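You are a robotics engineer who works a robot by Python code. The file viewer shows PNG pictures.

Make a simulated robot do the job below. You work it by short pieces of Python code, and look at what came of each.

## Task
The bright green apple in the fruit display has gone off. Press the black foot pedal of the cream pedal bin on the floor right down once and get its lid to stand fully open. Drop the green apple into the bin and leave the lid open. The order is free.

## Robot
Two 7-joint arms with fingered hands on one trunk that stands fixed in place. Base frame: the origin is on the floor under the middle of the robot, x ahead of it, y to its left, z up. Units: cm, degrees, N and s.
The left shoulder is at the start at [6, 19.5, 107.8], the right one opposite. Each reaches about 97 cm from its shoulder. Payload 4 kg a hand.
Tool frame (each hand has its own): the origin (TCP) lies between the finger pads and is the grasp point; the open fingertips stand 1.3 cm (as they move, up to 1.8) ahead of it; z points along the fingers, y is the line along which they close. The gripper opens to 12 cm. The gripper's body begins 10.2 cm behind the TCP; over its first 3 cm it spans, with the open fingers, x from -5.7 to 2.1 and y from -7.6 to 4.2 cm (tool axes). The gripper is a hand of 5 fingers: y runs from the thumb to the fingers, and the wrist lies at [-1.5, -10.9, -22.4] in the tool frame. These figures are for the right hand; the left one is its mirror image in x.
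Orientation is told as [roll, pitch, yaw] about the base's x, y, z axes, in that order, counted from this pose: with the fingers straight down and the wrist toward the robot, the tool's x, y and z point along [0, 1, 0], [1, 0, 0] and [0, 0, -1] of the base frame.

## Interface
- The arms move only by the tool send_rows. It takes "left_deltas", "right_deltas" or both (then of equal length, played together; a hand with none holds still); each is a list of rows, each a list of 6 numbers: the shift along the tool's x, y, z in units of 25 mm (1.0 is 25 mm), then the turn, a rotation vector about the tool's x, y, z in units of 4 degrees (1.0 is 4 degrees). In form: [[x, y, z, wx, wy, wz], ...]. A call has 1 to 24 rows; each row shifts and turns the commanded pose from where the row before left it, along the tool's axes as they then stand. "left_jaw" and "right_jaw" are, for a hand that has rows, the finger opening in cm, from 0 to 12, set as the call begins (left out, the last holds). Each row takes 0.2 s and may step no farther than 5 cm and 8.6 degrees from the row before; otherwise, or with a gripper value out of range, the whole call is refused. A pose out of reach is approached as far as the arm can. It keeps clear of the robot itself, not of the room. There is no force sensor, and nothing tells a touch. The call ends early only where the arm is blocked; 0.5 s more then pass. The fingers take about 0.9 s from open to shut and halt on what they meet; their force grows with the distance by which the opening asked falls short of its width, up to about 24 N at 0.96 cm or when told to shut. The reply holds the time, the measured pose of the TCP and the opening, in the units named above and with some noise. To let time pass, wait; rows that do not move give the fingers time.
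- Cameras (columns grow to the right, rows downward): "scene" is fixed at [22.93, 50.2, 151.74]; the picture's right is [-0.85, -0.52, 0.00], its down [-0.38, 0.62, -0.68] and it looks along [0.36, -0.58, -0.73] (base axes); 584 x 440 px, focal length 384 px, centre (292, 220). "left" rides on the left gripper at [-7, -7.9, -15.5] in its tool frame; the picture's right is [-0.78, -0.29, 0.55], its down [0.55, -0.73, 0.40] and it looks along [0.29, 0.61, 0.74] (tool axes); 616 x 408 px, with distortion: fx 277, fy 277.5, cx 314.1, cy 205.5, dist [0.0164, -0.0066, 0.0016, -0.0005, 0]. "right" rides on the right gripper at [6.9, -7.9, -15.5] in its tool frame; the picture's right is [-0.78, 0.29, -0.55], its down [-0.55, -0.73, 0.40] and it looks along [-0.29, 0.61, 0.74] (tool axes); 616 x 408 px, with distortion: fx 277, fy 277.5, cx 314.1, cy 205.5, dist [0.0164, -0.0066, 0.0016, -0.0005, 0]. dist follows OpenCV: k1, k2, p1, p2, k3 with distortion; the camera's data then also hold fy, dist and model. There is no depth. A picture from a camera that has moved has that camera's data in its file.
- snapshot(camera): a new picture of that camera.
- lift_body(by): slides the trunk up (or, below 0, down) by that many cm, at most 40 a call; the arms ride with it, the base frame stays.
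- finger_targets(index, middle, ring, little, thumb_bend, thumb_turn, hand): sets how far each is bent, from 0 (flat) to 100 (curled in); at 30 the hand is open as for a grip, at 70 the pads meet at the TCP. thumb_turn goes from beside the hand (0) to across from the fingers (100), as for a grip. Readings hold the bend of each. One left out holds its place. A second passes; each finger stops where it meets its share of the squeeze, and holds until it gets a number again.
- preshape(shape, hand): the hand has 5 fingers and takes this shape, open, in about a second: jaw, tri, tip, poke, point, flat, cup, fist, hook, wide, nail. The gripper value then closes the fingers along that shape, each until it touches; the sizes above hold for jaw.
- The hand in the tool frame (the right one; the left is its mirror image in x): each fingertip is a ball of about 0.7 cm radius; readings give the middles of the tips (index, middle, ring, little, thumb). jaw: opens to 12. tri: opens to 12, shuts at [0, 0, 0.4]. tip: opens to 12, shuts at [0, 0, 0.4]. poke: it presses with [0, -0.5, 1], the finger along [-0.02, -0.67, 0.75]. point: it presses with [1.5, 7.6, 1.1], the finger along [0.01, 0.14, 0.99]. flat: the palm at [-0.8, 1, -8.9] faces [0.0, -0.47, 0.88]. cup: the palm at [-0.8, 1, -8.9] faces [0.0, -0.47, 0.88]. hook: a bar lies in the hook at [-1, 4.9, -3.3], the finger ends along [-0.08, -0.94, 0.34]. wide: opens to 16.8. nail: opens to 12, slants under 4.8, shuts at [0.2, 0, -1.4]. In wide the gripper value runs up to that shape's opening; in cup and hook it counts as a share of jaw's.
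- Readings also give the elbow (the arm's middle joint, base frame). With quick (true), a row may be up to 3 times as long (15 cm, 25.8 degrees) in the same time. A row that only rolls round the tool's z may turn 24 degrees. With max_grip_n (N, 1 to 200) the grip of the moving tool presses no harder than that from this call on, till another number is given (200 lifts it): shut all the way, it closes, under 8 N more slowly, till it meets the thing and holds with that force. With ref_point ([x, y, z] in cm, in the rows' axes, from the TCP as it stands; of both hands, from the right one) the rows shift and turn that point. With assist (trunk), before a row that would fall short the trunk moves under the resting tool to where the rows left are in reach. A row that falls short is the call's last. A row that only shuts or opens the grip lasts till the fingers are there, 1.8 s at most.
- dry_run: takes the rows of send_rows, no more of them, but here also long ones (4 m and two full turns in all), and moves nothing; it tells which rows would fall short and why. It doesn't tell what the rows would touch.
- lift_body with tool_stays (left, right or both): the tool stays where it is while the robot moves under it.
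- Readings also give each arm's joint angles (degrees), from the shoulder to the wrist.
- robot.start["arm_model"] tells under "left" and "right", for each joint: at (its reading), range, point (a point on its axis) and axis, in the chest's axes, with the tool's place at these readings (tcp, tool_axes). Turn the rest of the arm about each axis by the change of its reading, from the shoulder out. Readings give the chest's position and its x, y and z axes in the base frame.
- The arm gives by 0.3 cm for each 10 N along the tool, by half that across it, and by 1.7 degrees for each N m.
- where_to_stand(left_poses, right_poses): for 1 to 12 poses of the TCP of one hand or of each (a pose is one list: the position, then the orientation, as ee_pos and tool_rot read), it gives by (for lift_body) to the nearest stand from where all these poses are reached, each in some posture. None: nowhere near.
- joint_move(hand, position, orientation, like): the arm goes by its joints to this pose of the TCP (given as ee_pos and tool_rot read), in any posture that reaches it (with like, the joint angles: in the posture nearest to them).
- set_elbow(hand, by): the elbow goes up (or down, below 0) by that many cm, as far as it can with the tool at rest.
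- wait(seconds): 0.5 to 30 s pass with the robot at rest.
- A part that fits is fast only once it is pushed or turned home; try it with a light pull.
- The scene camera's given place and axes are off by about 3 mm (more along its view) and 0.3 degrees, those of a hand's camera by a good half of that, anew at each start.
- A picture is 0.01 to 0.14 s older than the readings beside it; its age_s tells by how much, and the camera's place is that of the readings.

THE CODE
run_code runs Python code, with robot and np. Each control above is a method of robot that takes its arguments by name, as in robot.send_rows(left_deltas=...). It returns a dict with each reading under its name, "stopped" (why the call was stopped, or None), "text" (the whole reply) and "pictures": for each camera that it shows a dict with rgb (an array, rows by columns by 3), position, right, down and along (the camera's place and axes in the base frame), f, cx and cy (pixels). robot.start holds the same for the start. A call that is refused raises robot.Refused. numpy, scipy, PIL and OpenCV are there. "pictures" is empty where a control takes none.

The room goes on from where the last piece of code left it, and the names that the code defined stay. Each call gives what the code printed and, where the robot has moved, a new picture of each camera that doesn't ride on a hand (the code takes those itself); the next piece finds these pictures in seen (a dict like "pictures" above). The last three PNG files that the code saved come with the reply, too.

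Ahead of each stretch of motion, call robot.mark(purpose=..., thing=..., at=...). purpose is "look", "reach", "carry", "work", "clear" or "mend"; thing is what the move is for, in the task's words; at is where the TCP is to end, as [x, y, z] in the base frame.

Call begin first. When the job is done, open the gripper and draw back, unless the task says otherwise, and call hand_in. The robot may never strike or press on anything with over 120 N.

Request:
begin()

```text
The code runs in /workdir/runs/start0.
t: 0.0
left_ee_pos: [59.13, 21.52, 121.37]
left_tool_rot: [0.0, 0.1, -0.1]
left_opening: 11.97
left_shape: jaw
left_bend: [30.0, 30.0, 30.0, 30.0, 30.0, 97.0]
left_fingertips: [[-0.67, 6.74, 0.53], [1.15, 6.71, 0.53], [2.81, 6.78, 0.06], [4.27, 6.82, -1.86], [0.04, -6.7, 0.2]]
left_joint angles: [-19.4, 4.6, -0.2, 97.0, -35.5, 51.7, 28.2]
left_elbow: [12.26, 29.23, 141.43]
right_ee_pos: [51.34, -29.0, 121.28]
right_tool_rot: [-0.1, 0.1, -0.1]
right_opening: 11.98
right_shape: jaw
right_bend: [30.0, 30.0, 30.0, 30.0, 30.0, 97.0]
right_fingertips: [[0.54, 6.72, 0.52], [-1.04, 6.69, 0.45], [-2.85, 6.72, 0.03], [-4.25, 6.9, -1.81], [-0.04, -6.67, 0.22]]
right_joint angles: [-1.6, -9.6, 9.6, 107.1, -28.1, 50.6, 16.7]
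right_elbow: [3.85, -31.19, 141.25]
trunk travel left (down, up): [-50.0, 9.0]
chest position: [0.1, 0.05, 107.85]
chest axes: [[1.0, 0.0002, -0.0012], [-0.0002, 1.0, 0.0002], [0.0012, -0.0002, 1.0]]
at 0 s; pictures: scene
```

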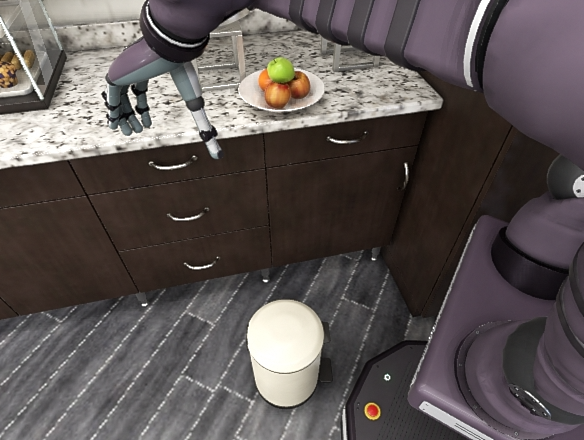

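```python
import json, os
from PIL import Image
print(os.getcwd())
print({k:v for k,v in robot.start.items() if k not in('pictures','text')})
S={}
for c in ['scene','left','right']:
    r=robot.snapshot(camera=c)
    p=r['pictures'][c]; S[c]=p
    print(c,{k:v for k,v in p.items() if k!='rgb'})
    im=Image.fromarray(p['rgb']); im.resize((im.width*2,im.height*2),Image.LANCZOS).save(f'{c}0.png')
```

```text
/workdir/runs/start0
{'stopped': None, 't': 0.0, 'left_ee_pos': [59.13, 21.52, 121.37], 'left_tool_rot': [0.0, 0.1, -0.1], 'left_opening': 11.97, 'left_shape': 'jaw', 'left_bend': [30.0, 30.0, 30.0, 30.0, 30.0, 97.0], 'left_fingertips': [[-0.67, 6.74, 0.53], [1.15, 6.71, 0.53], [2.81, 6.78, 0.06], [4.27, 6.82, -1.86], [0.04, -6.7, 0.2]], 'left_joint angles': [-19.4, 4.6, -0.2, 97.0, -35.5, 51.7, 28.2], 'left_elbow': [12.26, 29.23, 141.43], 'right_ee_pos': [51.34, -29.0, 121.28], 'right_tool_rot': [-0.1, 0.1, -0.1], 'right_opening': 11.98, 'right_shape': 'jaw', 'right_bend': [30.0, 30.0, 30.0, 30.0, 30.0, 97.0], 'right_fingertips': [[0.54, 6.72, 0.52], [-1.04, 6.69, 0.45], [-2.85, 6.72, 0.03], [-4.25, 6.9, -1.81], [-0.04, -6.67, 0.22]], 'right_joint angles': [-1.6, -9.6, 9.6, 107.1, -28.1, 50.6, 16.7], 'right_elbow': [3.85, -31.19, 141.25], 'trunk travel left (down, up)': [-50.0, 9.0], 'chest position': [0.1, 0.05, 107.85], 'chest axes': [[1.0, 0.0002, -0.0012], [-0.0002, 1.0, 0.0002], [0.0012, -0.0002, 1.0]], 'arm_model': {'left': {'at': [-19.36, 4.55, -0.18, 97.02, -35.53, 51.73, 28.22], 'range': [[-129.0, 129.0], [-84.0, 118.0], [-147.0, 147.0], [2.0, 147.0], [-164.0, 164.0], [-115.0, 115.0], [-172.0, 172.0]], 'point': [[5.89, 13.78, -15.58], [5.87, 19.48, 0.03], [6.65, 22.83, 10.03], [12.01, 29.4, 33.49], [23.19, 26.23, 36.17], [47.9, 23.02, 36.17], [52.12, 23.02,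 30.59]], 'axis': [[-0.0011, 0.343, 0.9393], [0.3319, 0.8862, -0.3232], [-0.0737, -0.3173, -0.9455], [0.329, 0.8873, -0.3234], [-0.9254, 0.3711, 0.0769], [0.3771, 0.8812, 0.285], [-0.603, 0.0, 0.7978]], 'slides': [False, False, False, False, False, False, False], 'tcp': [58.79, 21.52, 13.82], 'tool_axes': [[-0.0001, 1.0, -0.0001], [1.0, 0.0001, 0.0014], [0.0014, -0.0001, -1.0]]}, 'right': {'at': [-1.58, -9.55, 9.65, 107.12, -28.06, 50.57, 16.66], 'range': [[-129.0, 129.0], [-84.0, 118.0], [-147.0, 147.0], [2.0, 147.0], [-164.0, 164.0], [-115.0, 115.0], [-172.0, 172.0]], 'point': [[5.89, -13.75, -15.57], [5.87, -19.45, 0.04], [4.1, -23.06, 9.81], [3.63, -31.03, 33.45], [15.11, -29.61, 36.34], [40.01, -30.5, 36.0], [44.23, -30.5, 30.42]], 'axis': [[0.0011, 0.3428, -0.9394], [-0.0279, 0.9391, 0.3426], [-0.167, -0.3423, 0.9246], [-0.1927, 0.931, 0.3099], [0.9733, 0.2216, -0.0606], [-0.2289, 0.958, -0.173], [0.6029, 0.0, -0.7978]], 'slides': [False, False, False, False, False, False, False], 'tcp': [50.9, -29.0, 13.65], 'tool_axes': [[-0.0001, 1.0, -0.0001], [1.0, 0.0001, 0.0014], [0.0014, -0.0001, -1.0]]}}}
scene {'position': array([ 22.93,  50.2 , 151.74]), 'right': array([-0.8526, -0.5226,  0.    ]), 'down': array([-0.383 ,  0.6248, -0.6804]), 'along': array([ 0.3556, -0.5801, -0.7329]), 'f': 383.8, 'cx': 292.0, 'cy': 220.0, 'age_s': 0.048}
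left {'position': array([ 51.14,  14.64, 137.11]), 'right': array([-0.2886, -0.7854, -0.5475]), 'down': array([-0.7357,  0.5479, -0.3982]), 'along': array([ 0.6127,  0.288 , -0.7359]), 'f': 277.0, 'cx': 314.1, 'cy': 205.5, 'fy': 277.5, 'dist': array([ 0.0164, -0.0066,  0.0016, -0.0005,  0.    ]), 'model': 'radial', 'age_s': 0.041}
right {'position': array([ 43.2 , -22.07, 136.78]), 'right': array([ 0.2905, -0.7849,  0.5474]), 'down': array([-0.7347, -0.5494, -0.3979]), 'along': array([ 0.6131, -0.2865, -0.7363]), 'f': 277.0, 'cx': 314.1, 'cy': 205.5, 'fy': 277.5, 'dist': array([ 0.0164, -0.0066,  0.0016, -0.0005,  0.    ]), 'model': 'radial', 'age_s': 0.037}
at 0 s; pictures: scene0.png, left0.png, right0.png
```

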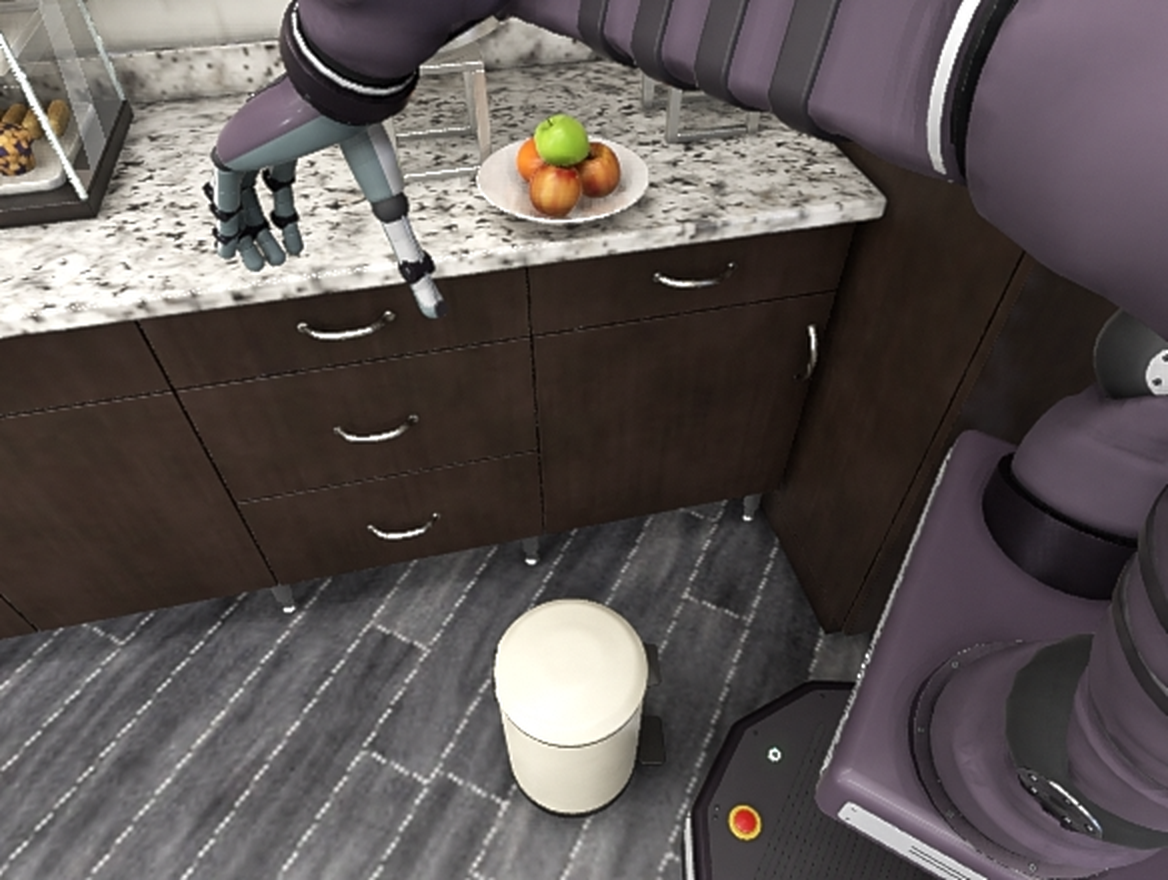

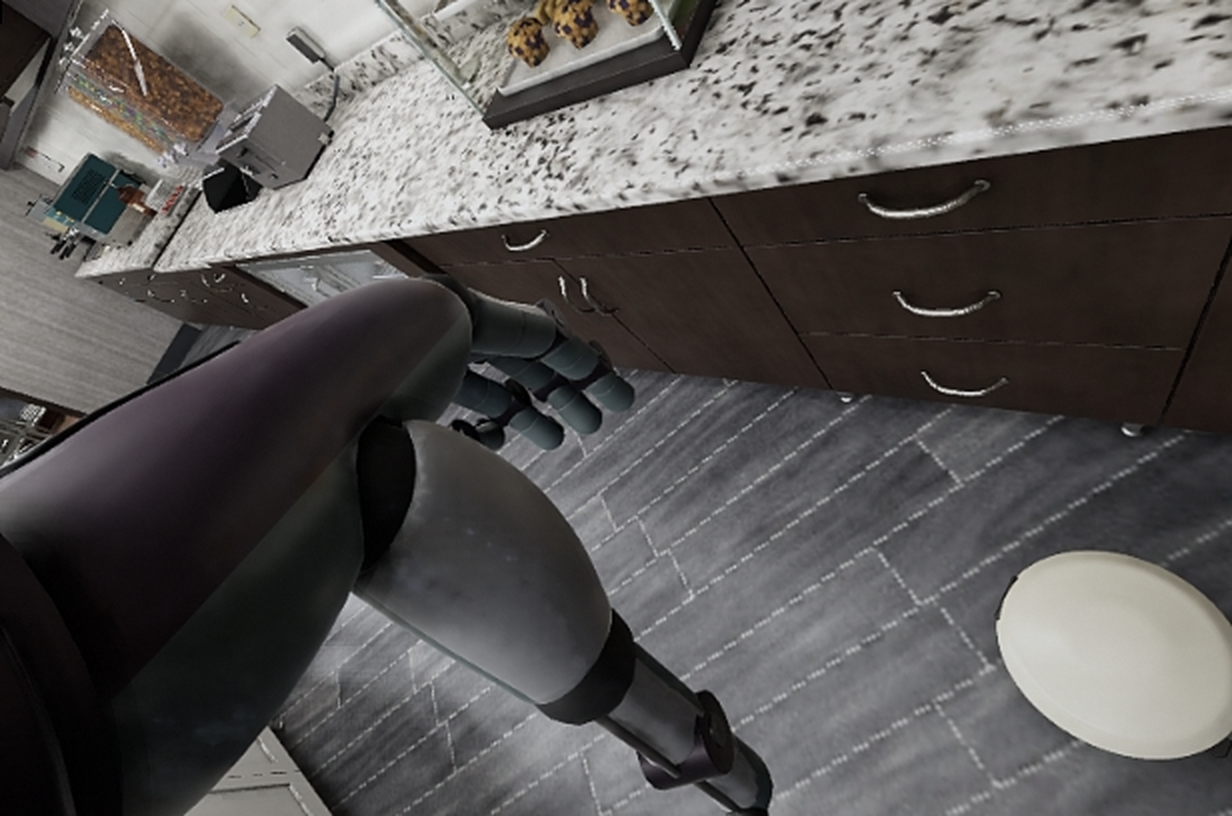

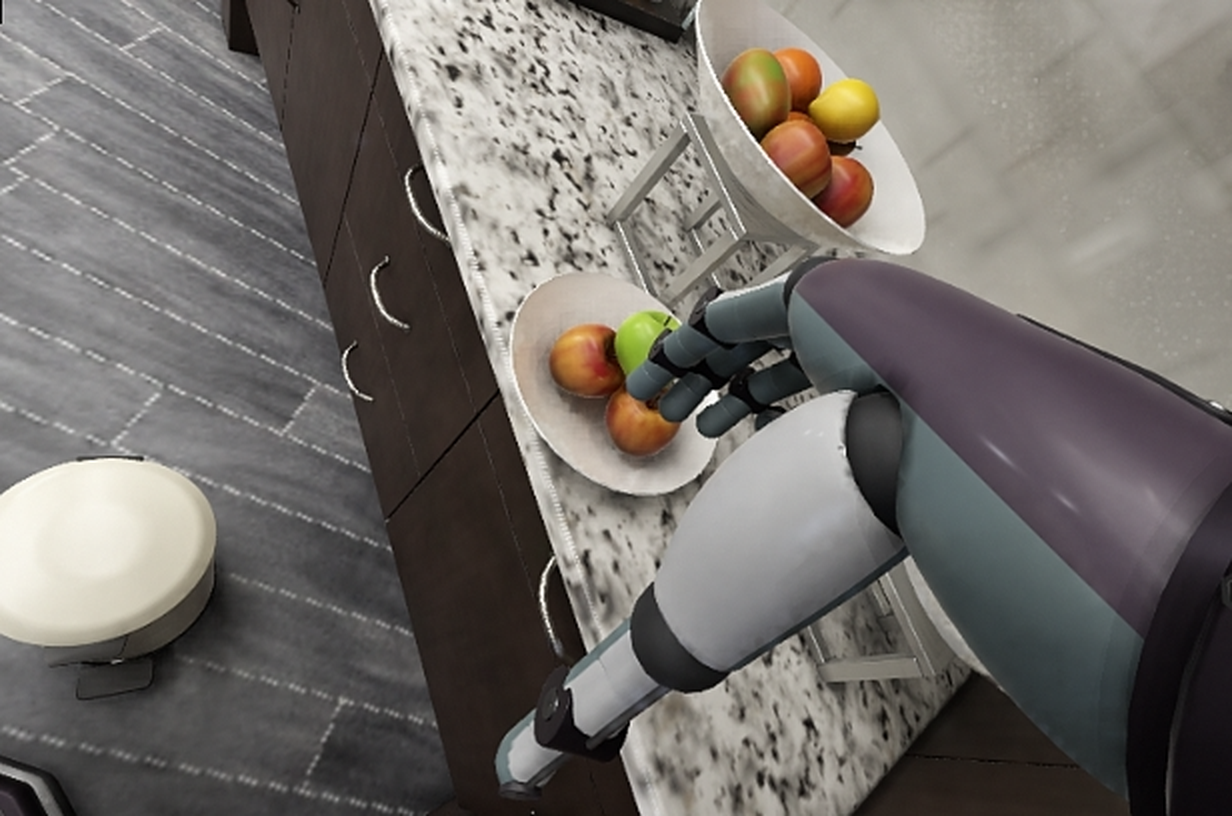

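```python
import cv2
def ray(p,u,v):
    if 'dist' in p:
        K=np.array([[p['f'],0,p['cx']],[0,p['fy'],p['cy']],[0,0,1]])
        x,y=cv2.undistortPoints(np.array([[[u,v]]],float),K,np.array(p['dist'],float))[0,0]
    else:
        x,y=(u-p['cx'])/p['f'],(v-p['cy'])/p['f']
    d=x*np.array(p['right'])+y*np.array(p['down'])+np.array(p['along'])
    return np.array(p['position'],float),d/np.linalg.norm(d)
def proj(p,X):
    X=np.atleast_2d(np.array(X,float))-p['position']
    c=np.stack([X@p['right'],X@p['down'],X@p['along']],1)
    if 'dist' in p:
        K=np.array([[p['f'],0,p['cx']],[0,p['fy'],p['cy']],[0,0,1]])
        return cv2.projectPoints(c,np.zeros(3),np.zeros(3),K,np.array(p['dist'],float))[0][:,0]
    return np.stack([c[:,0]/c[:,2]*p['f']+p['cx'],c[:,1]/c[:,2]*p['f']+p['cy']],1)
def onz(p,u,v,z):
    o,d=ray(p,u,v); return o+d*(z-o[2])/d[2]
def tri(obs):
    A=np.zeros((3,3));b=np.zeros(3);R=[ray(*o) for o in obs]
    for o,d in R:
        M=np.eye(3)-np.outer(d,d);A+=M;b+=M@o
    X=np.linalg.solve(A,b)
    return X,[float(np.linalg.norm(np.cross(X-o,d))) for o,d in R]
from PIL import ImageDraw
def crop(p,box,s,name,pts=None,gamma=1.0,grid=10):
    a=(255*(p['rgb']/255.)**gamma).astype(np.uint8)
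    im=Image.fromarray(a).crop(box).resize(((box[2]-box[0])*s,(box[3]-box[1])*s),Image.BICUBIC)
    d=ImageDraw.Draw(im)
    if grid:
        for u in range((box[0]//grid+1)*grid,box[2],grid):
            x=(u-box[0]+.5)*s; d.line([x,0,x,6],fill='red'); d.text((x-8,7),str(u),fill='red')
        for v in range((box[1]//grid+1)*grid,box[3],grid):
            y=(v-box[1]+.5)*s; d.line([0,y,6,y],fill='red'); d.text((8,y-5),str(v),fill='red')
    if pts is not None:
        for u,v in pts:
            x,y=(u-box[0]+.5)*s,(v-box[1]+.5)*s
            d.ellipse([x-1.5,y-1.5,x+1.5,y+1.5],fill='cyan')
    im.save(name)
crop(S['scene'],(235,285,375,425),7,'a.png',gamma=0.6)
crop(S['right'],(0,215,140,375),7,'b.png',gamma=0.6)
crop(S['left'],(480,260,616,400),7,'c.png',gamma=0.6)
```

```text
at 0 s; pictures: a.png, b.png, c.png
```

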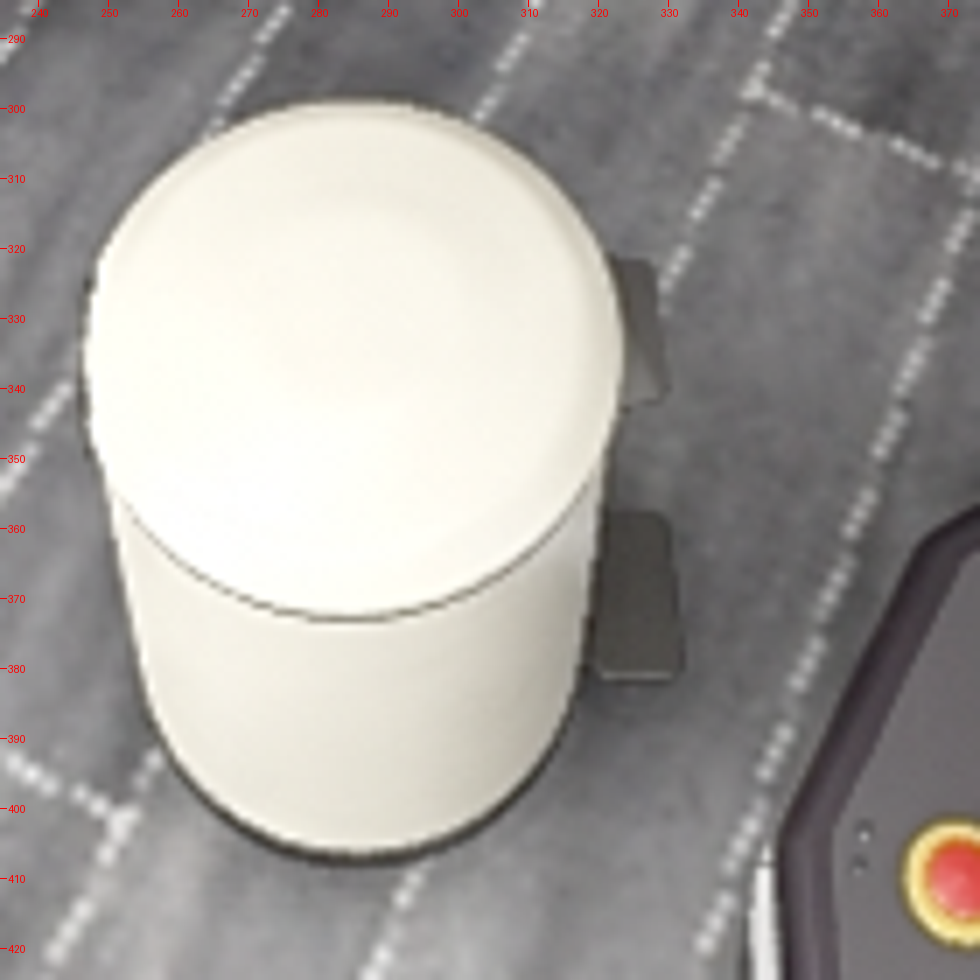

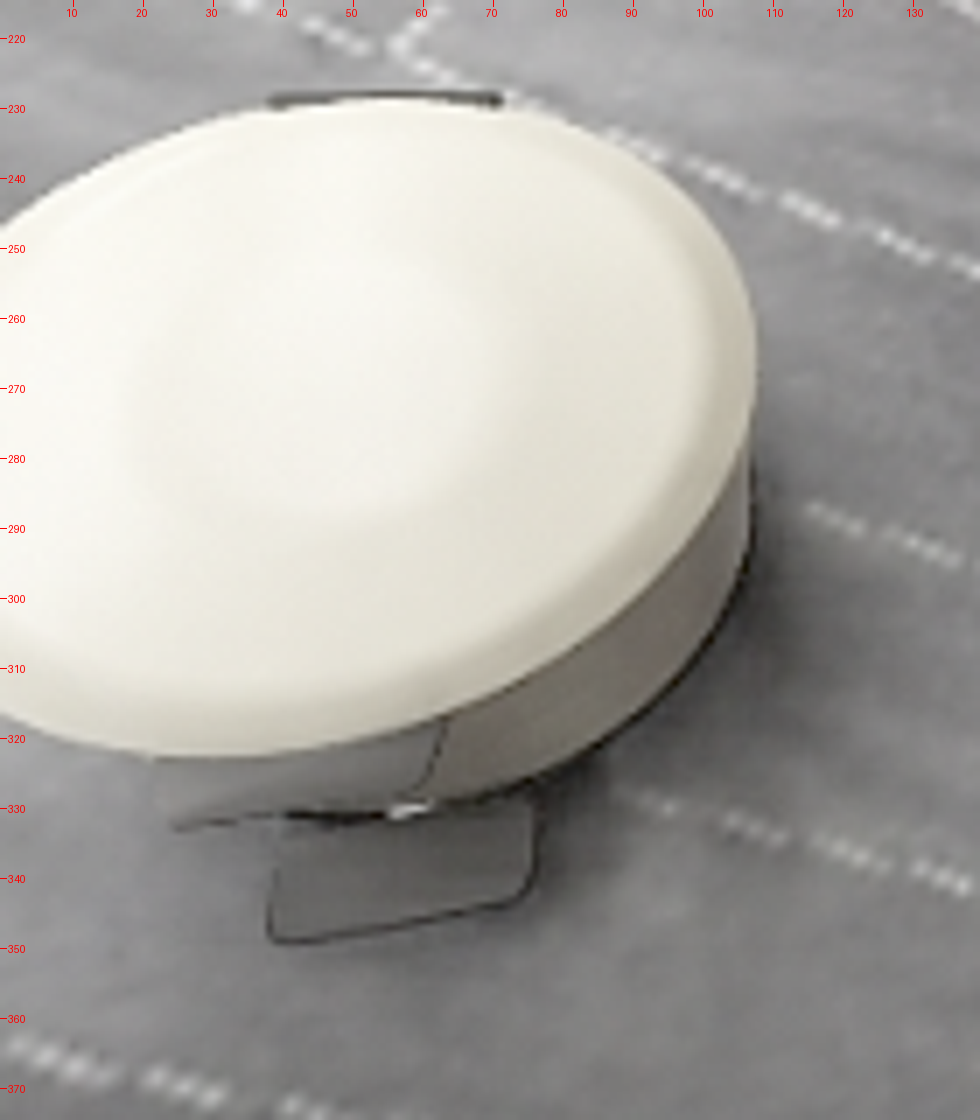

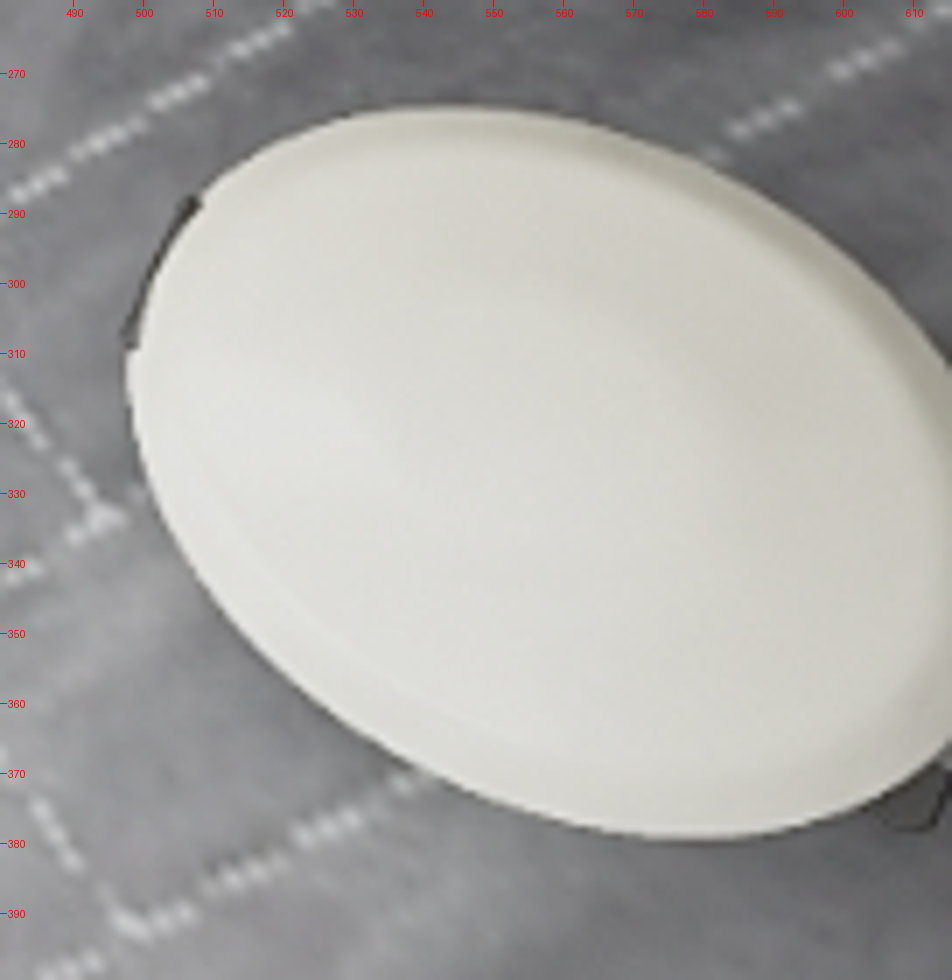

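```python
sc,lf,rt=S['scene'],S['left'],S['right']
np.set_printoptions(precision=2,suppress=True)
print('pedal corner -y',tri([(sc,330,357.5),(rt,76,343)]))
print('pedal corner +y',tri([(sc,332.3,381.5),(rt,37.5,349.8)]))
print('tab -y',tri([(sc,328,321.5),(rt,60,328.5)]))
print('tab +y',tri([(sc,330,341.5),(rt,22.5,333.5),(lf,611,379)]))
print('hinge -y',tri([(rt,71.5,228.5),(lf,507,287.5)]))
print('hinge +y',tri([(rt,38,229),(lf,497,308)]))
# lid outline fit
from scipy.optimize import least_squares
def outline(p,box,thr):
    a=p['rgb'].astype(float)
    m=(a.mean(2)>thr).astype(np.uint8)
    mm=np.zeros_like(m);mm[box[1]:box[3],box[0]:box[2]]=m[box[1]:box[3],box[0]:box[2]]
    mm=cv2.morphologyEx(mm,cv2.MORPH_OPEN,np.ones((5,5),np.uint8))
    c=max(cv2.findContours(mm,cv2.RETR_EXTERNAL,cv2.CHAIN_APPROX_NONE)[0],key=cv2.contourArea)[:,0]
    return c
obs={'sc':(sc,[(285,298.7),(265,303.5),(250,318),(246.5,335),(252,356),(267,369),(285,373),(303,368.5),(318.5,355),(323.7,335),(318,315),(303,302)]),
'rt':(rt,[(0,247),(20,235),(56,228.5),(80,232),(98,243),(107.5,266),(102,287),(85,306),(62,317.5),(30,322.5),(0,316)]),
'lf':(lf,[(508,287.5),(525,277.5),(545,274.5),(580,282),(605,299),(497.5,313),(503,334),(520,356),(545,372.5),(580,379.5),(605,373.5)])}
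def res(x):
    r=[]
    for p,pts in obs.values():
        for u,v in pts:
            X=onz(p,u,v,x[2]); r.append(np.hypot(X[0]-x[0],X[1]-x[1])-x[3])
    return r
f=least_squares(res,[45,0,30,12]);print(f.x,np.array(f.fun))
for u,v in [(285,408.3),(265,401),(255,388),(305,401),(316,385)]: print(onz(sc,u,v,0.3))
crop(sc,(230,35,340,125),9,'a.png')
crop(rt,(245,125,365,255),8,'b.png')
```

```text
pedal corner -y (array([ 43.59, -11.53,   3.76]), [0.37553222818284593, 0.37553222818282844])
pedal corner +y (array([38.48, -3.67,  3.93]), [0.3427441692545829, 0.34274416925458])
tab -y (array([45.21, -8.8 , 35.59]), [0.10459183372549045, 0.10459183372549595])
tab +y (array([41.5 , -1.6 , 35.02]), [1.490535032390475, 1.293989386055492, 2.6331136668376667])
hinge -y (array([67.81,  6.69, 34.62]), [0.1921467200443889, 0.19214672004439315])
hinge +y (array([63.95, 12.44, 34.61]), [0.049508399095690485, 0.04950839909568202])
[55.24  2.41 35.85 12.67] [ 0.13  0.13 -0.02 -0.55 -0.26 -0.03  0.16  0.22  0.34  0.14  0.37  0.47
 -0.36 -0.12 -0.12  0.1   0.12  0.02  0.13  0.16 -0.17 -0.53 -0.64  0.12
 -0.05 -0.18 -0.23 -0.41  0.35  0.36  0.32  0.28 -0.03 -0.24]
[48.94 12.72  0.3 ]
[56.7  14.46  0.3 ]
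[62.62 12.55  0.3 ]
[43.93  6.63  0.3 ]
[43.26 -0.63  0.3 ]
at 0 s; pictures: a.png, b.png
```

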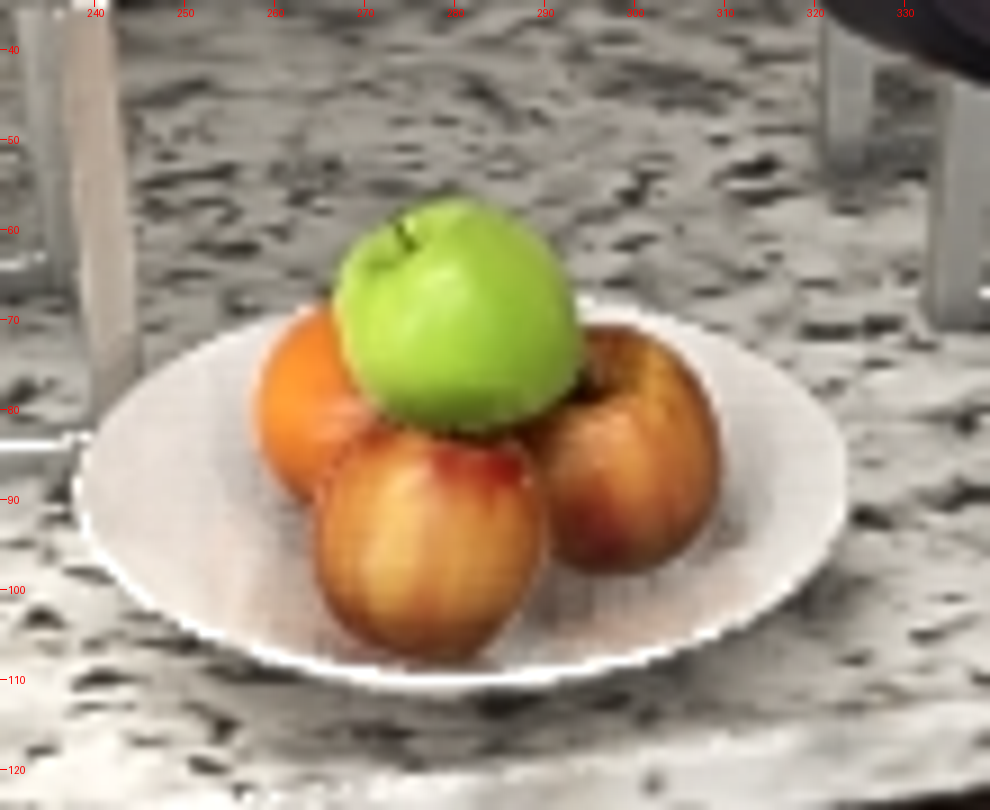

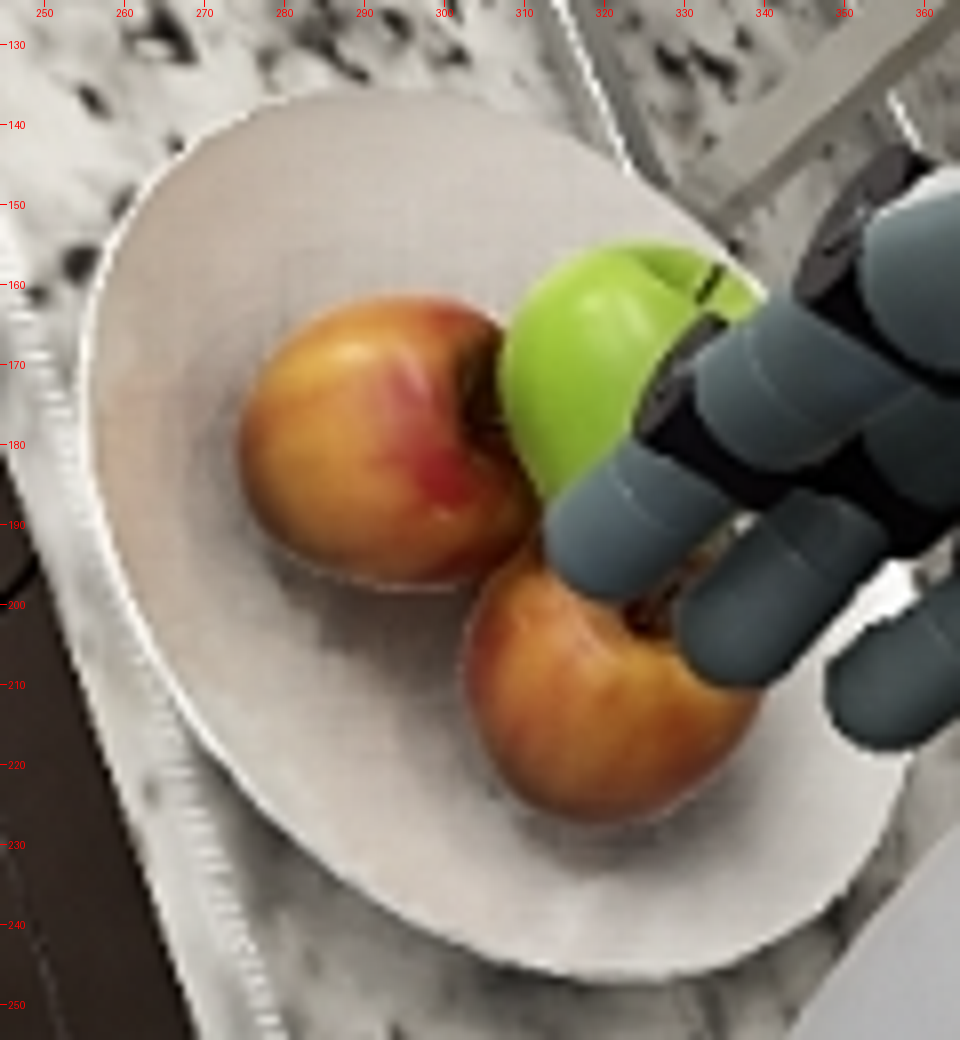

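```python
print('stem top',tri([(sc,273.3,58.5),(rt,334.6,157.8)]))
# sphere fit of green apple
ga={'sc':(sc,[(280,56.5),(271,60.5),(266.5,68),(269,76.5),(276,82),(283,82.5),(291,79),(294.3,73),(292,64.5),(287,58.5)]),
'rt':(rt,[(324,154.6),(315,157.5),(309,164),(306.8,171),(308.5,179),(312,185.5),(333,156.5)])}
def sres(x,obs):
    r=[]
    for p,pts in obs.values():
        for u,v in pts:
            o,d=ray(p,u,v); r.append(np.linalg.norm(np.cross(x[:3]-o,d))-x[3])
    return r
f=least_squares(sres,[70,-40,100,3.7],args=(ga,));print('green',f.x,np.array(f.fun)); APPLE=f.x[:3].copy()
print('red1',tri([(sc,277,95),(rt,293,180)]))
print('red2',tri([(sc,296.5,84.5),(rt,321,209)]))
pl={'sc':(sc,[(237.5,88),(245,77.5),(262,69),(297,67.5),(315,75),(324,88),(315,102),(298,109),(279,111),(255,106.5),(242,97.5)]),
'rt':(rt,[(290,135.5),(270,141.5),(258,156),(254.5,175),(259,198),(270,218),(287,234),(305,244),(325,247.5),(345,240),(357,224),(320,144),(338,159)])}
def cres(x,obs):
    r=[]
    for p,pts in obs.values():
        for u,v in pts:
            X=onz(p,u,v,x[2]); r.append(np.hypot(X[0]-x[0],X[1]-x[1])-x[3])
    return r
f=least_squares(cres,[70,-40,95,12],args=(pl,));print('plate',f.x,np.array(f.fun))
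# counter edge
print('drawer seam top',tri([(sc,263.5,133),(rt,250,196)]))
print('drawer seam bottom',tri([(sc,271,264),(rt,193.5,260)]))
for z in (88,90,92):
    print(z,[onz(sc,u,v,z) for u,v in [(0,160),(200,134),(440,100)]],[onz(rt,u,v,z) for u,v in [(192,0),(258,185),(325,400)]])
up={'rt':(rt,[(350,0),(352,35),(380,80),(410,108),(445,125),(460,120),(462,100),(440,60),(400,15)])}
print('base',[onz(sc,u,v,z) for z in (10,20,30) for u,v in [(346,405),(366,362),(405,341),(347,438)]])
print('cab',[onz(sc,u,v,0) for u,v in [(412,316),(383,260),(435,316)]])
print('legs',[onz(sc,u,v,0) for u,v in [(144,305),(265,281),(374,259)]])
```

```text
stem top (array([ 80.83, -34.47, 105.59]), [0.12841447554139546, 0.12841447554140809])
green [ 79.2  -35.27 102.53   3.55] [-0.29 -0.24  0.17  0.03 -0.07 -0.04  0.38  0.51 -0.02 -0.18  0.21  0.2
  0.09 -0.04 -0.37 -0.45  0.12]
red1 (array([ 78.08, -31.47,  97.16]), [0.22866513425767523, 0.22866513425767476])
red2 (array([ 76.19, -39.02,  97.32]), [0.11052190413451156, 0.11052190413452367])
plate [ 79.63 -35.84  97.02  12.4 ] [-0.17 -0.45  0.02  0.53  0.08  0.14  0.35  0.5   0.49  0.11 -0.36  0.12
  0.01 -0.08 -0.16 -0.17 -0.15 -0.31 -0.3  -0.25 -0.3  -0.08  0.28  0.17]
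drawer seam top (array([ 79.03, -27.13,  85.7 ]), [1.2410744392929174, 1.2410744392929163])
drawer seam bottom (array([ 81.47, -28.07,  19.48]), [0.09075919389674914, 0.09075919389676691])
88 [array([131.19,  21.7 ,  88.  ]), array([ 93.85, -15.12,  88.  ]), array([ 40.89, -69.52,  88.  ])] [array([116.62,  10.93,  88.  ]), array([ 79.51, -27.26,  88.  ]), array([ 48.84, -56.46,  88.  ])]
90 [array([127.79,  22.59,  90.  ]), array([ 91.62, -13.07,  90.  ]), array([ 40.33, -65.76,  90.  ])] [array([113.61,   9.58,  90.  ]), array([ 78.02, -27.05,  90.  ]), array([ 48.6 , -55.05,  90.  ])]
92 [array([124.4 ,  23.49,  92.  ]), array([ 89.4 , -11.02,  92.  ]), array([ 39.76, -62.  ,  92.  ])] [array([110.6 ,   8.22,  92.  ]), array([ 76.53, -26.84,  92.  ]), array([ 48.37, -53.64,  92.  ])]
base [array([29.75,  3.11, 10.  ]), array([ 30.06, -14.53,  10.  ]), array([ 20.51, -30.14,  10.  ]), array([24.94, 12.2 , 10.  ]), array([29.27,  6.43, 20.  ]), array([29.55, -9.97, 20.  ]), array([ 20.68, -24.47,  20.  ]), array([24.8 , 14.88, 20.  ]), array([28.79,  9.75, 30.  ]), array([29.05, -5.4 , 30.  ]), array([ 20.85, -18.8 ,  30.  ]), array([24.66, 17.56, 30.  ])]
cab [array([ 21.79, -48.47,   0.  ]), array([ 44.36, -70.41,   0.  ]), array([ 13.21, -53.73,   0.  ])]
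legs [array([125.89,   8.95,   0.  ]), array([ 86.93, -29.91,   0.  ]), array([ 48.38, -68.66,   0.  ])]
at 0 s; pictures: none, as the robot has not moved
```

```python
crop(sc,(170,0,400,120),5,'a.png',grid=20)
crop(rt,(290,0,490,180),6,'b.png',grid=20)
crop(rt,(380,250,520,400),6,'c.png',grid=20,gamma=0.7)
print('orange',onz(sc,270,80,97.2))
```

```text
orange [ 84.16 -37.35  97.2 ]
at 0 s; pictures: a.png, b.png, c.png
```

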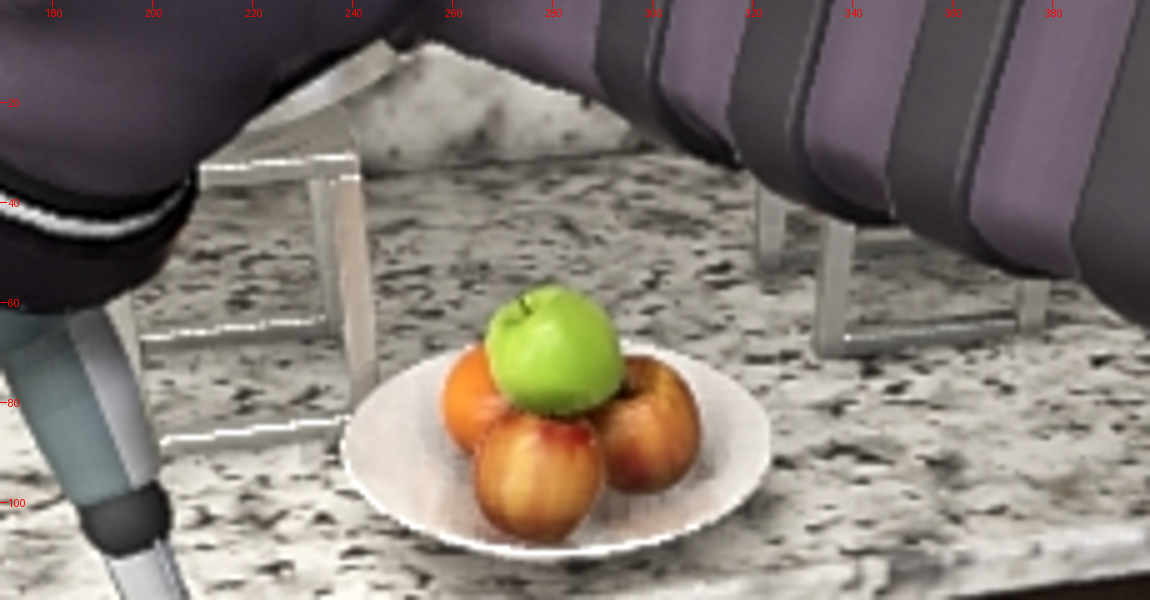

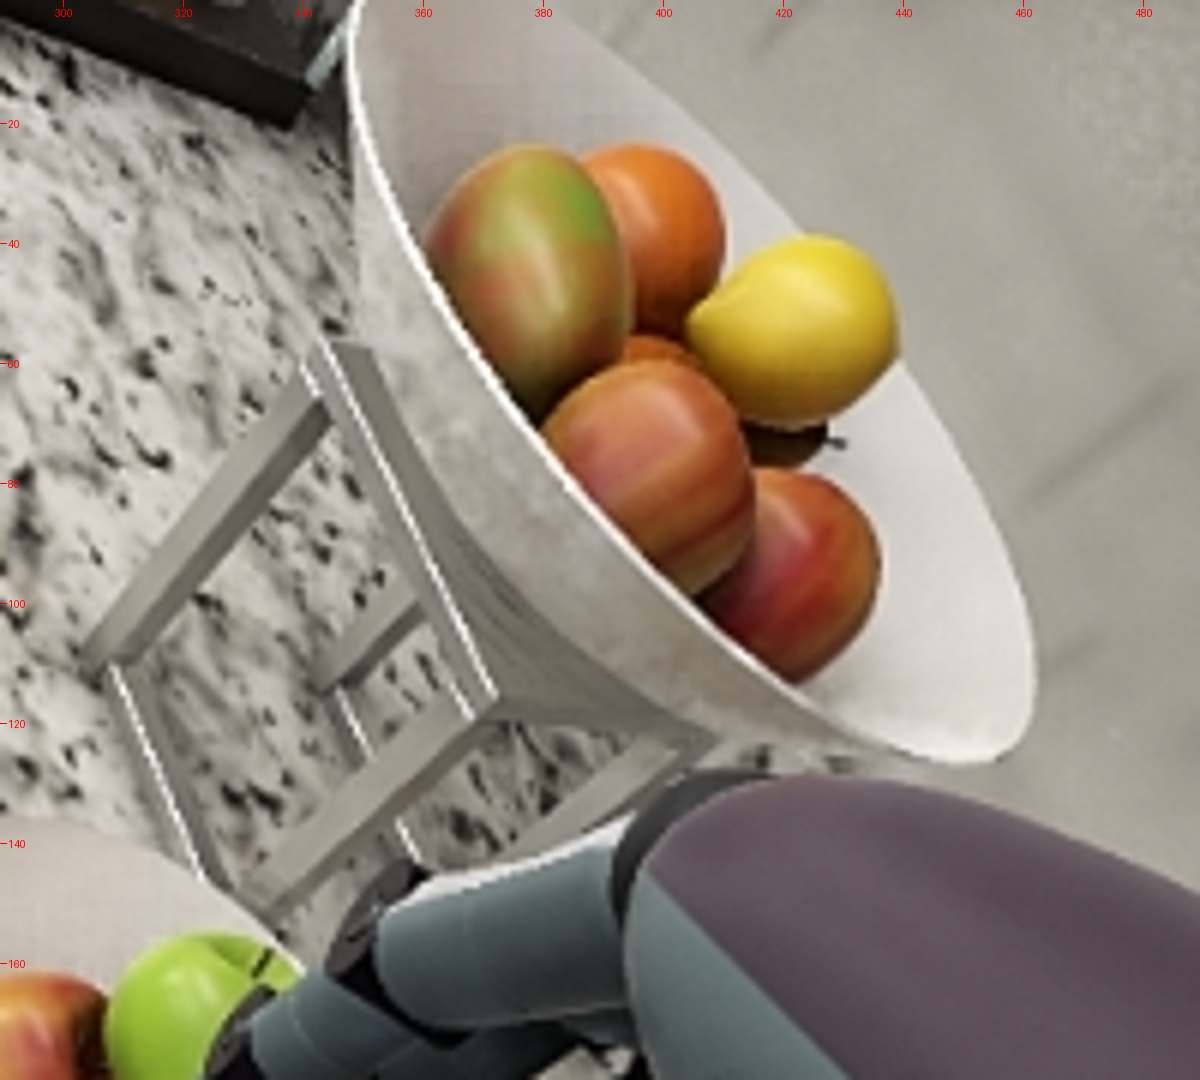

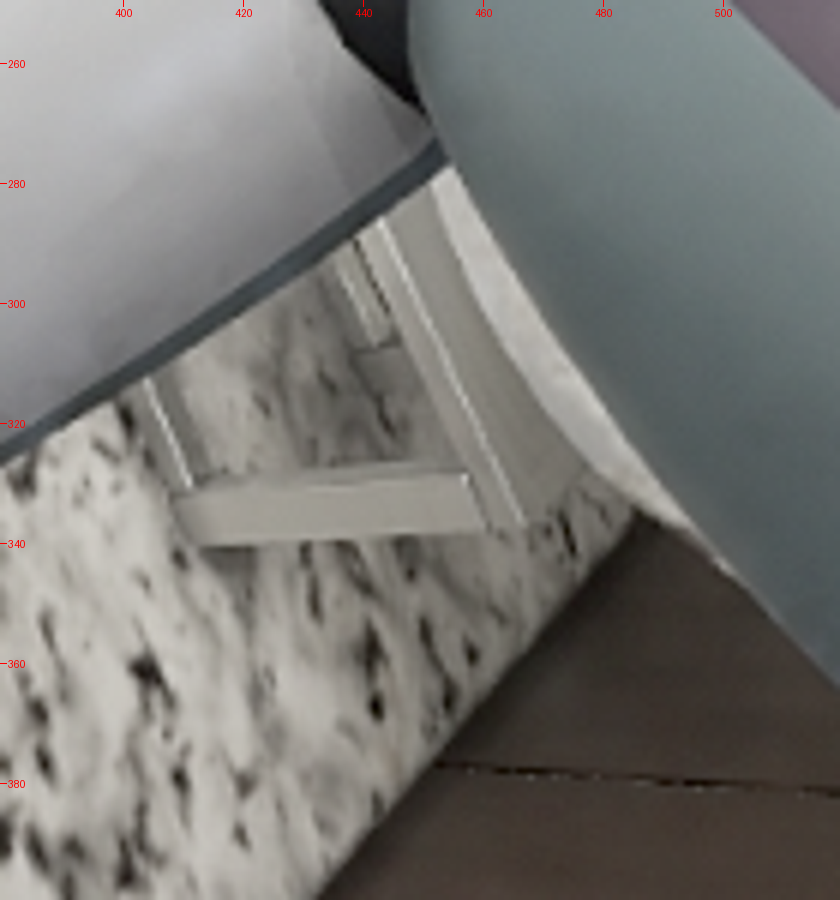

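```python
c1,_=tri([(sc,241,31),(rt,372.5,116)]);print('stand top corner',c1,_)
print('stand top other',onz(rt,344,56,c1[2]),onz(rt,409,122,c1[2]))
print('stand2 foot',tri([(sc,384.5,66),(rt,412,341)]), onz(sc,333,71,92),onz(sc,321,54,92))
rim=[(347.5,5),(351,28),(365,55),(385,80),(410,104),(435,123),(452,126.5),(461,118),(461,102),(450,77),(425,38),(400,14)]
for z in (112,114,116,118):
    P=np.array([onz(rt,u,v,z) for u,v in rim])
    g=least_squares(lambda x:np.hypot(P[:,0]-x[0],P[:,1]-x[1])-x[2],[100,-30,14]);print(z,g.x,np.abs(g.fun).max())
from scipy.spatial.transform import Rotation as Rot
R0=np.array([[0,1,0],[1,0,0],[0,0,-1.]]).T
def Rof(rpy): return Rot.from_euler('xyz',rpy,degrees=True).as_matrix()@R0
def rpyof(R): return Rot.from_matrix(R@R0.T).as_euler('xyz',degrees=True)
AM=robot.start['arm_model']
def fk(h,q,chest):
    m=AM[h];R=np.eye(3);t=np.zeros(3);pts=[]
    for i in range(7):
        p=np.array(m['point'][i]);a=np.array(m['axis'][i]);a=a/np.linalg.norm(a)
        pts.append(R@p+t)
        Ri=Rot.from_rotvec(a*np.radians(q[i]-m['at'][i])).as_matrix()
        t=t+R@(p-Ri@p);R=R@Ri
    return R@np.array(m['tcp'])+t+chest, R@np.array(m['tool_axes']).T, np.array(pts)+chest
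print(fk('right',robot.start['right_joint angles'],np.array(robot.start['chest position'])))
help(robot.dry_run);help(robot.send_rows);help(robot.lift_body)
```

```text
stand top corner [ 93.22 -37.17 109.47] [0.22857965425274196, 0.22857965425274268]
stand top other [104.48 -26.53 109.47] [102.56 -46.86 109.47]
stand2 foot (array([ 62.32, -69.46,  94.48]), [1.3886445549035467, 1.3886445549035407]) [ 75.59 -61.76  92.  ] [ 85.15 -71.    92.  ]
112 [124.98 -41.66  21.86] 0.9652067676511109
114 [118.38 -40.08  20.09] 0.8873046915763148
116 [111.78 -38.5   18.33] 0.8094026043770306
118 [105.18 -36.92  16.56] 0.7315005311518554
(array([ 50.98, -29.01, 121.54]), array([[ 0.,  1.,  0.],
       [ 1., -0., -0.],
       [-0.,  0., -1.]]), array([[  5.99, -13.7 ,  92.28],
       [  5.97, -19.4 , 107.89],
       [  4.19, -23.01, 117.66],
       [  3.7 , -30.98, 141.3 ],
       [ 15.18, -29.57, 144.2 ],
       [ 40.08, -30.49, 143.89],
       [ 44.3 , -30.49, 138.31]]))
Help on function call in module __main__:

call(**given)

Help on function call in module __main__:

call(**given)

Help on function call in module __main__:

call(**given)
at 0 s; pictures: none, as the robot has not moved
```

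```python
from scipy.spatial.transform import Slerp
from scipy.interpolate import PchipInterpolator, CubicSpline
last=dict(robot.start)
def pose(h,r=None):
    r=r or last
    return np.array(r[h+'_ee_pos'],float),Rof(r[h+'_tool_rot'])
cmd={h:pose(h) for h in('left','right')}
def path(start,wps,n,ease=True):
    """smooth path through waypoints (p,R); n poses"""
    P=np.array([start[0]]+[w[0] for w in wps],float);Rs=Rot.from_matrix(np.array([start[1]]+[w[1] for w in wps]))
    d=np.linalg.norm(np.diff(P,axis=0),axis=1)
    a=np.degrees((Rs[1:]*Rs[:-1].inv()).magnitude())
    s=np.r_[0,np.cumsum(np.maximum(np.maximum(d,a*5/8.6),1e-6))];s/=s[-1]
    fp=PchipInterpolator(s,P);fr=Slerp(s,Rs)
    w=np.ones(n)
    if ease and n>=5: w[0]=.45;w[1]=.85;w[-1]=.35;w[-2]=.75
    t=np.clip(np.cumsum(w)/w.sum(),0,1)
    return [(fp(x),fr(x).as_matrix()) for x in t]
def torows(start,poses):
    p,R=start;rows=[]
    for q,Q in poses:
        rows.append([float(x) for x in np.r_[R.T@(q-p)/2.5,np.degrees(Rot.from_matrix(R.T@Q).as_rotvec())/4]]);p,R=q,Q
    return rows
def mx(rows):
    a=np.array(rows);return round(np.linalg.norm(a[:,:3],axis=1).max()*2.5,2),round(np.linalg.norm(a[:,3:],axis=1).max()*4,2)
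def show(r):
    for k in r:
        if k in('t','stopped') or any(s in k for s in('ee_pos','tool_rot','opening','elbow','joint','trunk','chest position')): print(' ',k,r[k])
def go(left=None,right=None,**kw):
    global last
    a={}
    for h,ps in(('left',left),('right',right)):
        if ps is not None: a[h+'_deltas']=torows(cmd[h],ps)
    r=robot.send_rows(**a,**kw);last=r
    for h,ps in(('left',left),('right',right)):
        if ps is not None:
            cmd[h]=ps[-1];print(h,'err',pose(h)[0]-cmd[h][0],np.degrees(Rot.from_matrix(pose(h)[1]@cmd[h][1].T).as_rotvec()))
    show(r);return r
Rg=Rof([0,-13,-12]);print(Rg)
G=APPLE+Rg@np.array([0.5,0,-0.6]);print(G)
PRE=G-Rg[:,2]*9+np.array([-1,0,0])
ps=path(cmd['right'],[(PRE,Rg)],9);rows=torows(cmd['right'],ps+[(G,Rg)]);print(mx(rows[:-1]))
d=robot.dry_run(right_deltas=rows);print(d)
BIN=np.array([55.1,2.4,0]);ang=np.radians(34.5);B=np.array([np.cos(ang),np.sin(ang),0]);T=np.array([-B[1],B[0],0]);Z=np.array([0,0,1.])
tipL=np.array([-1.5,7.6,1.1])
for yaw in (34,20,50):
  for pit in (15,22):
    Rp=Rof([0,pit,yaw]);ppl=[list(BIN-B*15.7+Z*z-Rp@tipL)+[0,pit,yaw] for z in (0.8,6)]
    print(yaw,pit,np.array(ppl[0]),'wrist',np.array(ppl[0][:3])+Rp@[1.5,-10.9,-22.4],robot.where_to_stand(left_poses=[[float(x) for x in p] for p in ppl])['text'])
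```

```text
[[ 0.21  0.95  0.22]
 [ 0.98 -0.2  -0.05]
 [ 0.    0.22 -0.97]]
[ 79.17 -34.75 103.11]
(np.float64(3.66), np.float64(2.39))
{'stopped': None, 'text': 'every row is in reach\nright fingertips at the last pose, as now bent (base frame): [[85.6, -35.5, 104.2], [85.2, -37.1, 104.2], [84.8, -38.8, 104.7], [84.2, -40.2, 106.5], [72.6, -33.3, 101.5]]', 'every row is in reach': '', 'right fingertips at the last pose, as now bent (base frame)': [[85.6, -35.5, 104.2], [85.2, -37.1, 104.2], [84.8, -38.8, 104.7], [84.2, -40.2, 106.5], [72.6, -33.3, 101.5]], 'pictures': {}}
34 15 [35.47 -9.19  3.83  0.   15.   34.  ] wrist [ 30.71 -10.6   28.29] by: None
34 22 [35.82 -8.96  4.67  0.   22.   34.  ] wrist [33.56 -8.67 29.52] by: -40.0
20 15 [35.02 -7.5   3.83  0.   15.   20.  ] wrist [30.06 -7.71 28.29] by: None
20 22 [35.41 -7.35  4.67  0.   22.   20.  ] wrist [33.29 -6.53 29.52] by: None
50 15 [ 36.48 -10.93   3.83   0.    15.    50.  ] wrist [ 32.29 -13.59  28.29] by: -40.0
50 22 [ 36.75 -10.61   4.67   0.    22.    50.  ] wrist [ 34.5  -10.96  29.52] by: -40.0
at 0 s; pictures: scene
```

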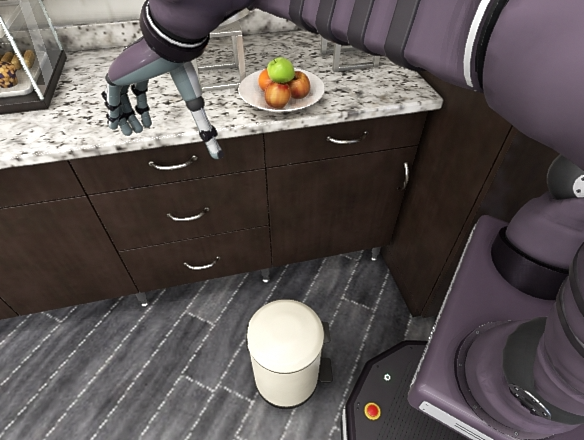

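```python
def wts(h,poses):
    return robot.where_to_stand(**{h+'_poses':[[float(x) for x in np.r_[p,rpyof(R)]] for p,R in poses]})['by']
for h,tip in(('left',tipL),('right',tipL*[-1,1,1])):
  print(h)
  for yaw in (10,25,35,45,60,75):
    o=[]
    for pit in (12,16,20,24,28,32):
        Rp=Rof([0,pit,yaw]);o.append(wts(h,[(BIN-B*15.7+Z*z-Rp@tip,Rp) for z in (0.8,6)]))
    print(yaw,o)
def ik(h,p,R,chest,q0,w=0.01):
    lo,hi=np.array(AM[h]['range']).T
    def f(q):
        a,A,_=fk(h,q,chest);return np.r_[a-p,np.degrees(Rot.from_matrix(A@R.T).as_rotvec())*.5,w*(q-q0)]
    s=least_squares(f,np.clip(q0,lo+1.1,hi-1.1),bounds=(lo+1,hi-1));return s.x,np.linalg.norm(s.fun[:6])
def follow(h,poses,chests,q):
    out=[]
    for (p,R),c in zip(poses,chests):
        q,e=ik(h,p,R,c,np.array(q,float));out.append((q,e,fk(h,q,c)[2]))
    return out
C0=np.array([0.1,0.05,107.85])
for q,e,P in follow('right',ps+[(G,Rg)],[C0]*10,last['right_joint angles'])[::3]: print(q,round(e,2),P[3],P[5])
```

```text
left
10 [None, None, None, None, None, None]
25 [None, None, None, None, None, -40.0]
35 [None, None, None, -40.0, -40.0, -40.0]
45 [None, -40.0, -40.0, -40.0, -40.0, -40.0]
60 [-50.0, -50.0, -40.0, -40.0, -40.0, -40.0]
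75 [-50.0, -50.0, -50.0, -50.0, -40.0, -40.0]
right
10 [None, None, None, None, None, -40.0]
25 [None, None, None, -30.0, -30.0, -40.0]
35 [None, None, None, -30.0, -40.0, -40.0]
45 [None, None, -30.0, -30.0, -40.0, -40.0]
60 [-40.0, -40.0, -40.0, -40.0, -40.0, -40.0]
75 [-40.0, -40.0, -40.0, -40.0, -40.0, -40.0]
[ -0.99  -7.11   9.32 106.28 -29.73  48.41  17.99] 0.0 [  5.25 -30.98 141.37] [ 41.7  -30.6  142.94]
[  1.02   5.11   6.78 100.86 -40.12  37.18  27.36] 0.0 [ 12.8  -31.01 140.66] [ 49.31 -31.5  138.27]
[  0.25  19.46   1.17  90.61 -51.34  28.3   39.04] 0.0 [ 21.22 -30.35 137.94] [ 57.53 -32.3  133.15]
[ -3.66  34.47 -12.49  85.48 -59.93  14.09  52.47] 0.03 [ 28.91 -28.03 133.47] [ 63.61 -33.   122.48]
at 0 s; pictures: scene
```

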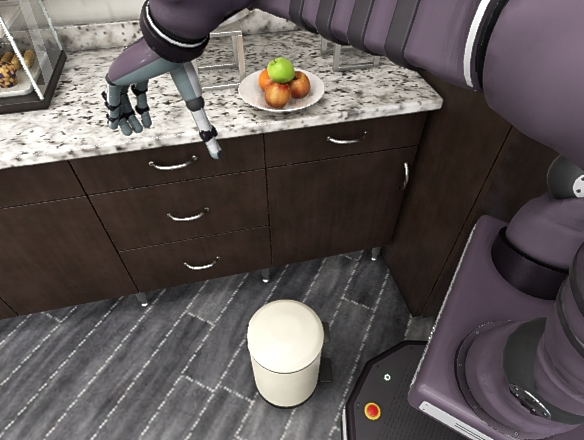

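```python
robot.mark(purpose='reach',thing='green apple',at=[float(x) for x in G])
r=go(right=ps,right_jaw=11)
p1=robot.snapshot(camera='right')['pictures']['right']
th=np.linspace(0,2*np.pi,24,endpoint=False)
def sphere_pts(p,c,rad):
    d=c-p['position'];d/=np.linalg.norm(d);a=np.cross(d,[0,0,1]);a/=np.linalg.norm(a);b=np.cross(d,a)
    return proj(p,[c+rad*(a*np.cos(t)+b*np.sin(t)) for t in th])
crop(p1,(0,0,616,408),2,'a.png',pts=sphere_pts(p1,APPLE,3.55),grid=50)
u,v=proj(p1,APPLE)[0].astype(int)
crop(p1,(u-70,v-70,u+70,v+70),7,'b.png',pts=sphere_pts(p1,APPLE,3.55))
```

```text
right err [-0.2  -0.33 -0.05] [0.04 0.2  0.1 ]
  stopped None
  t 3.2
  left_ee_pos [59.12, 21.53, 121.38]
  left_tool_rot [0.0, 0.1, -0.1]
  left_opening 11.97
  left_joint angles [-19.4, 4.4, -0.2, 97.1, -35.5, 51.8, 28.2]
  left_elbow [12.22, 29.55, 141.39]
  right_ee_pos [75.99, -34.66, 111.83]
  right_tool_rot [0.0, -12.8, -11.9]
  right_opening 10.85
  right_joint angles [0.3, 24.3, -0.5, 86.2, -54.9, 25.9, 43.2]
  right_elbow [23.71, -30.11, 136.6]
  right joints allow a turn about the tool's z of [90.0, -80.0]
  trunk travel left (down, up) [-50.0, 9.0]
  chest position [0.32, -0.01, 107.72]
at 3 s; pictures: scene, a.png, b.png
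```

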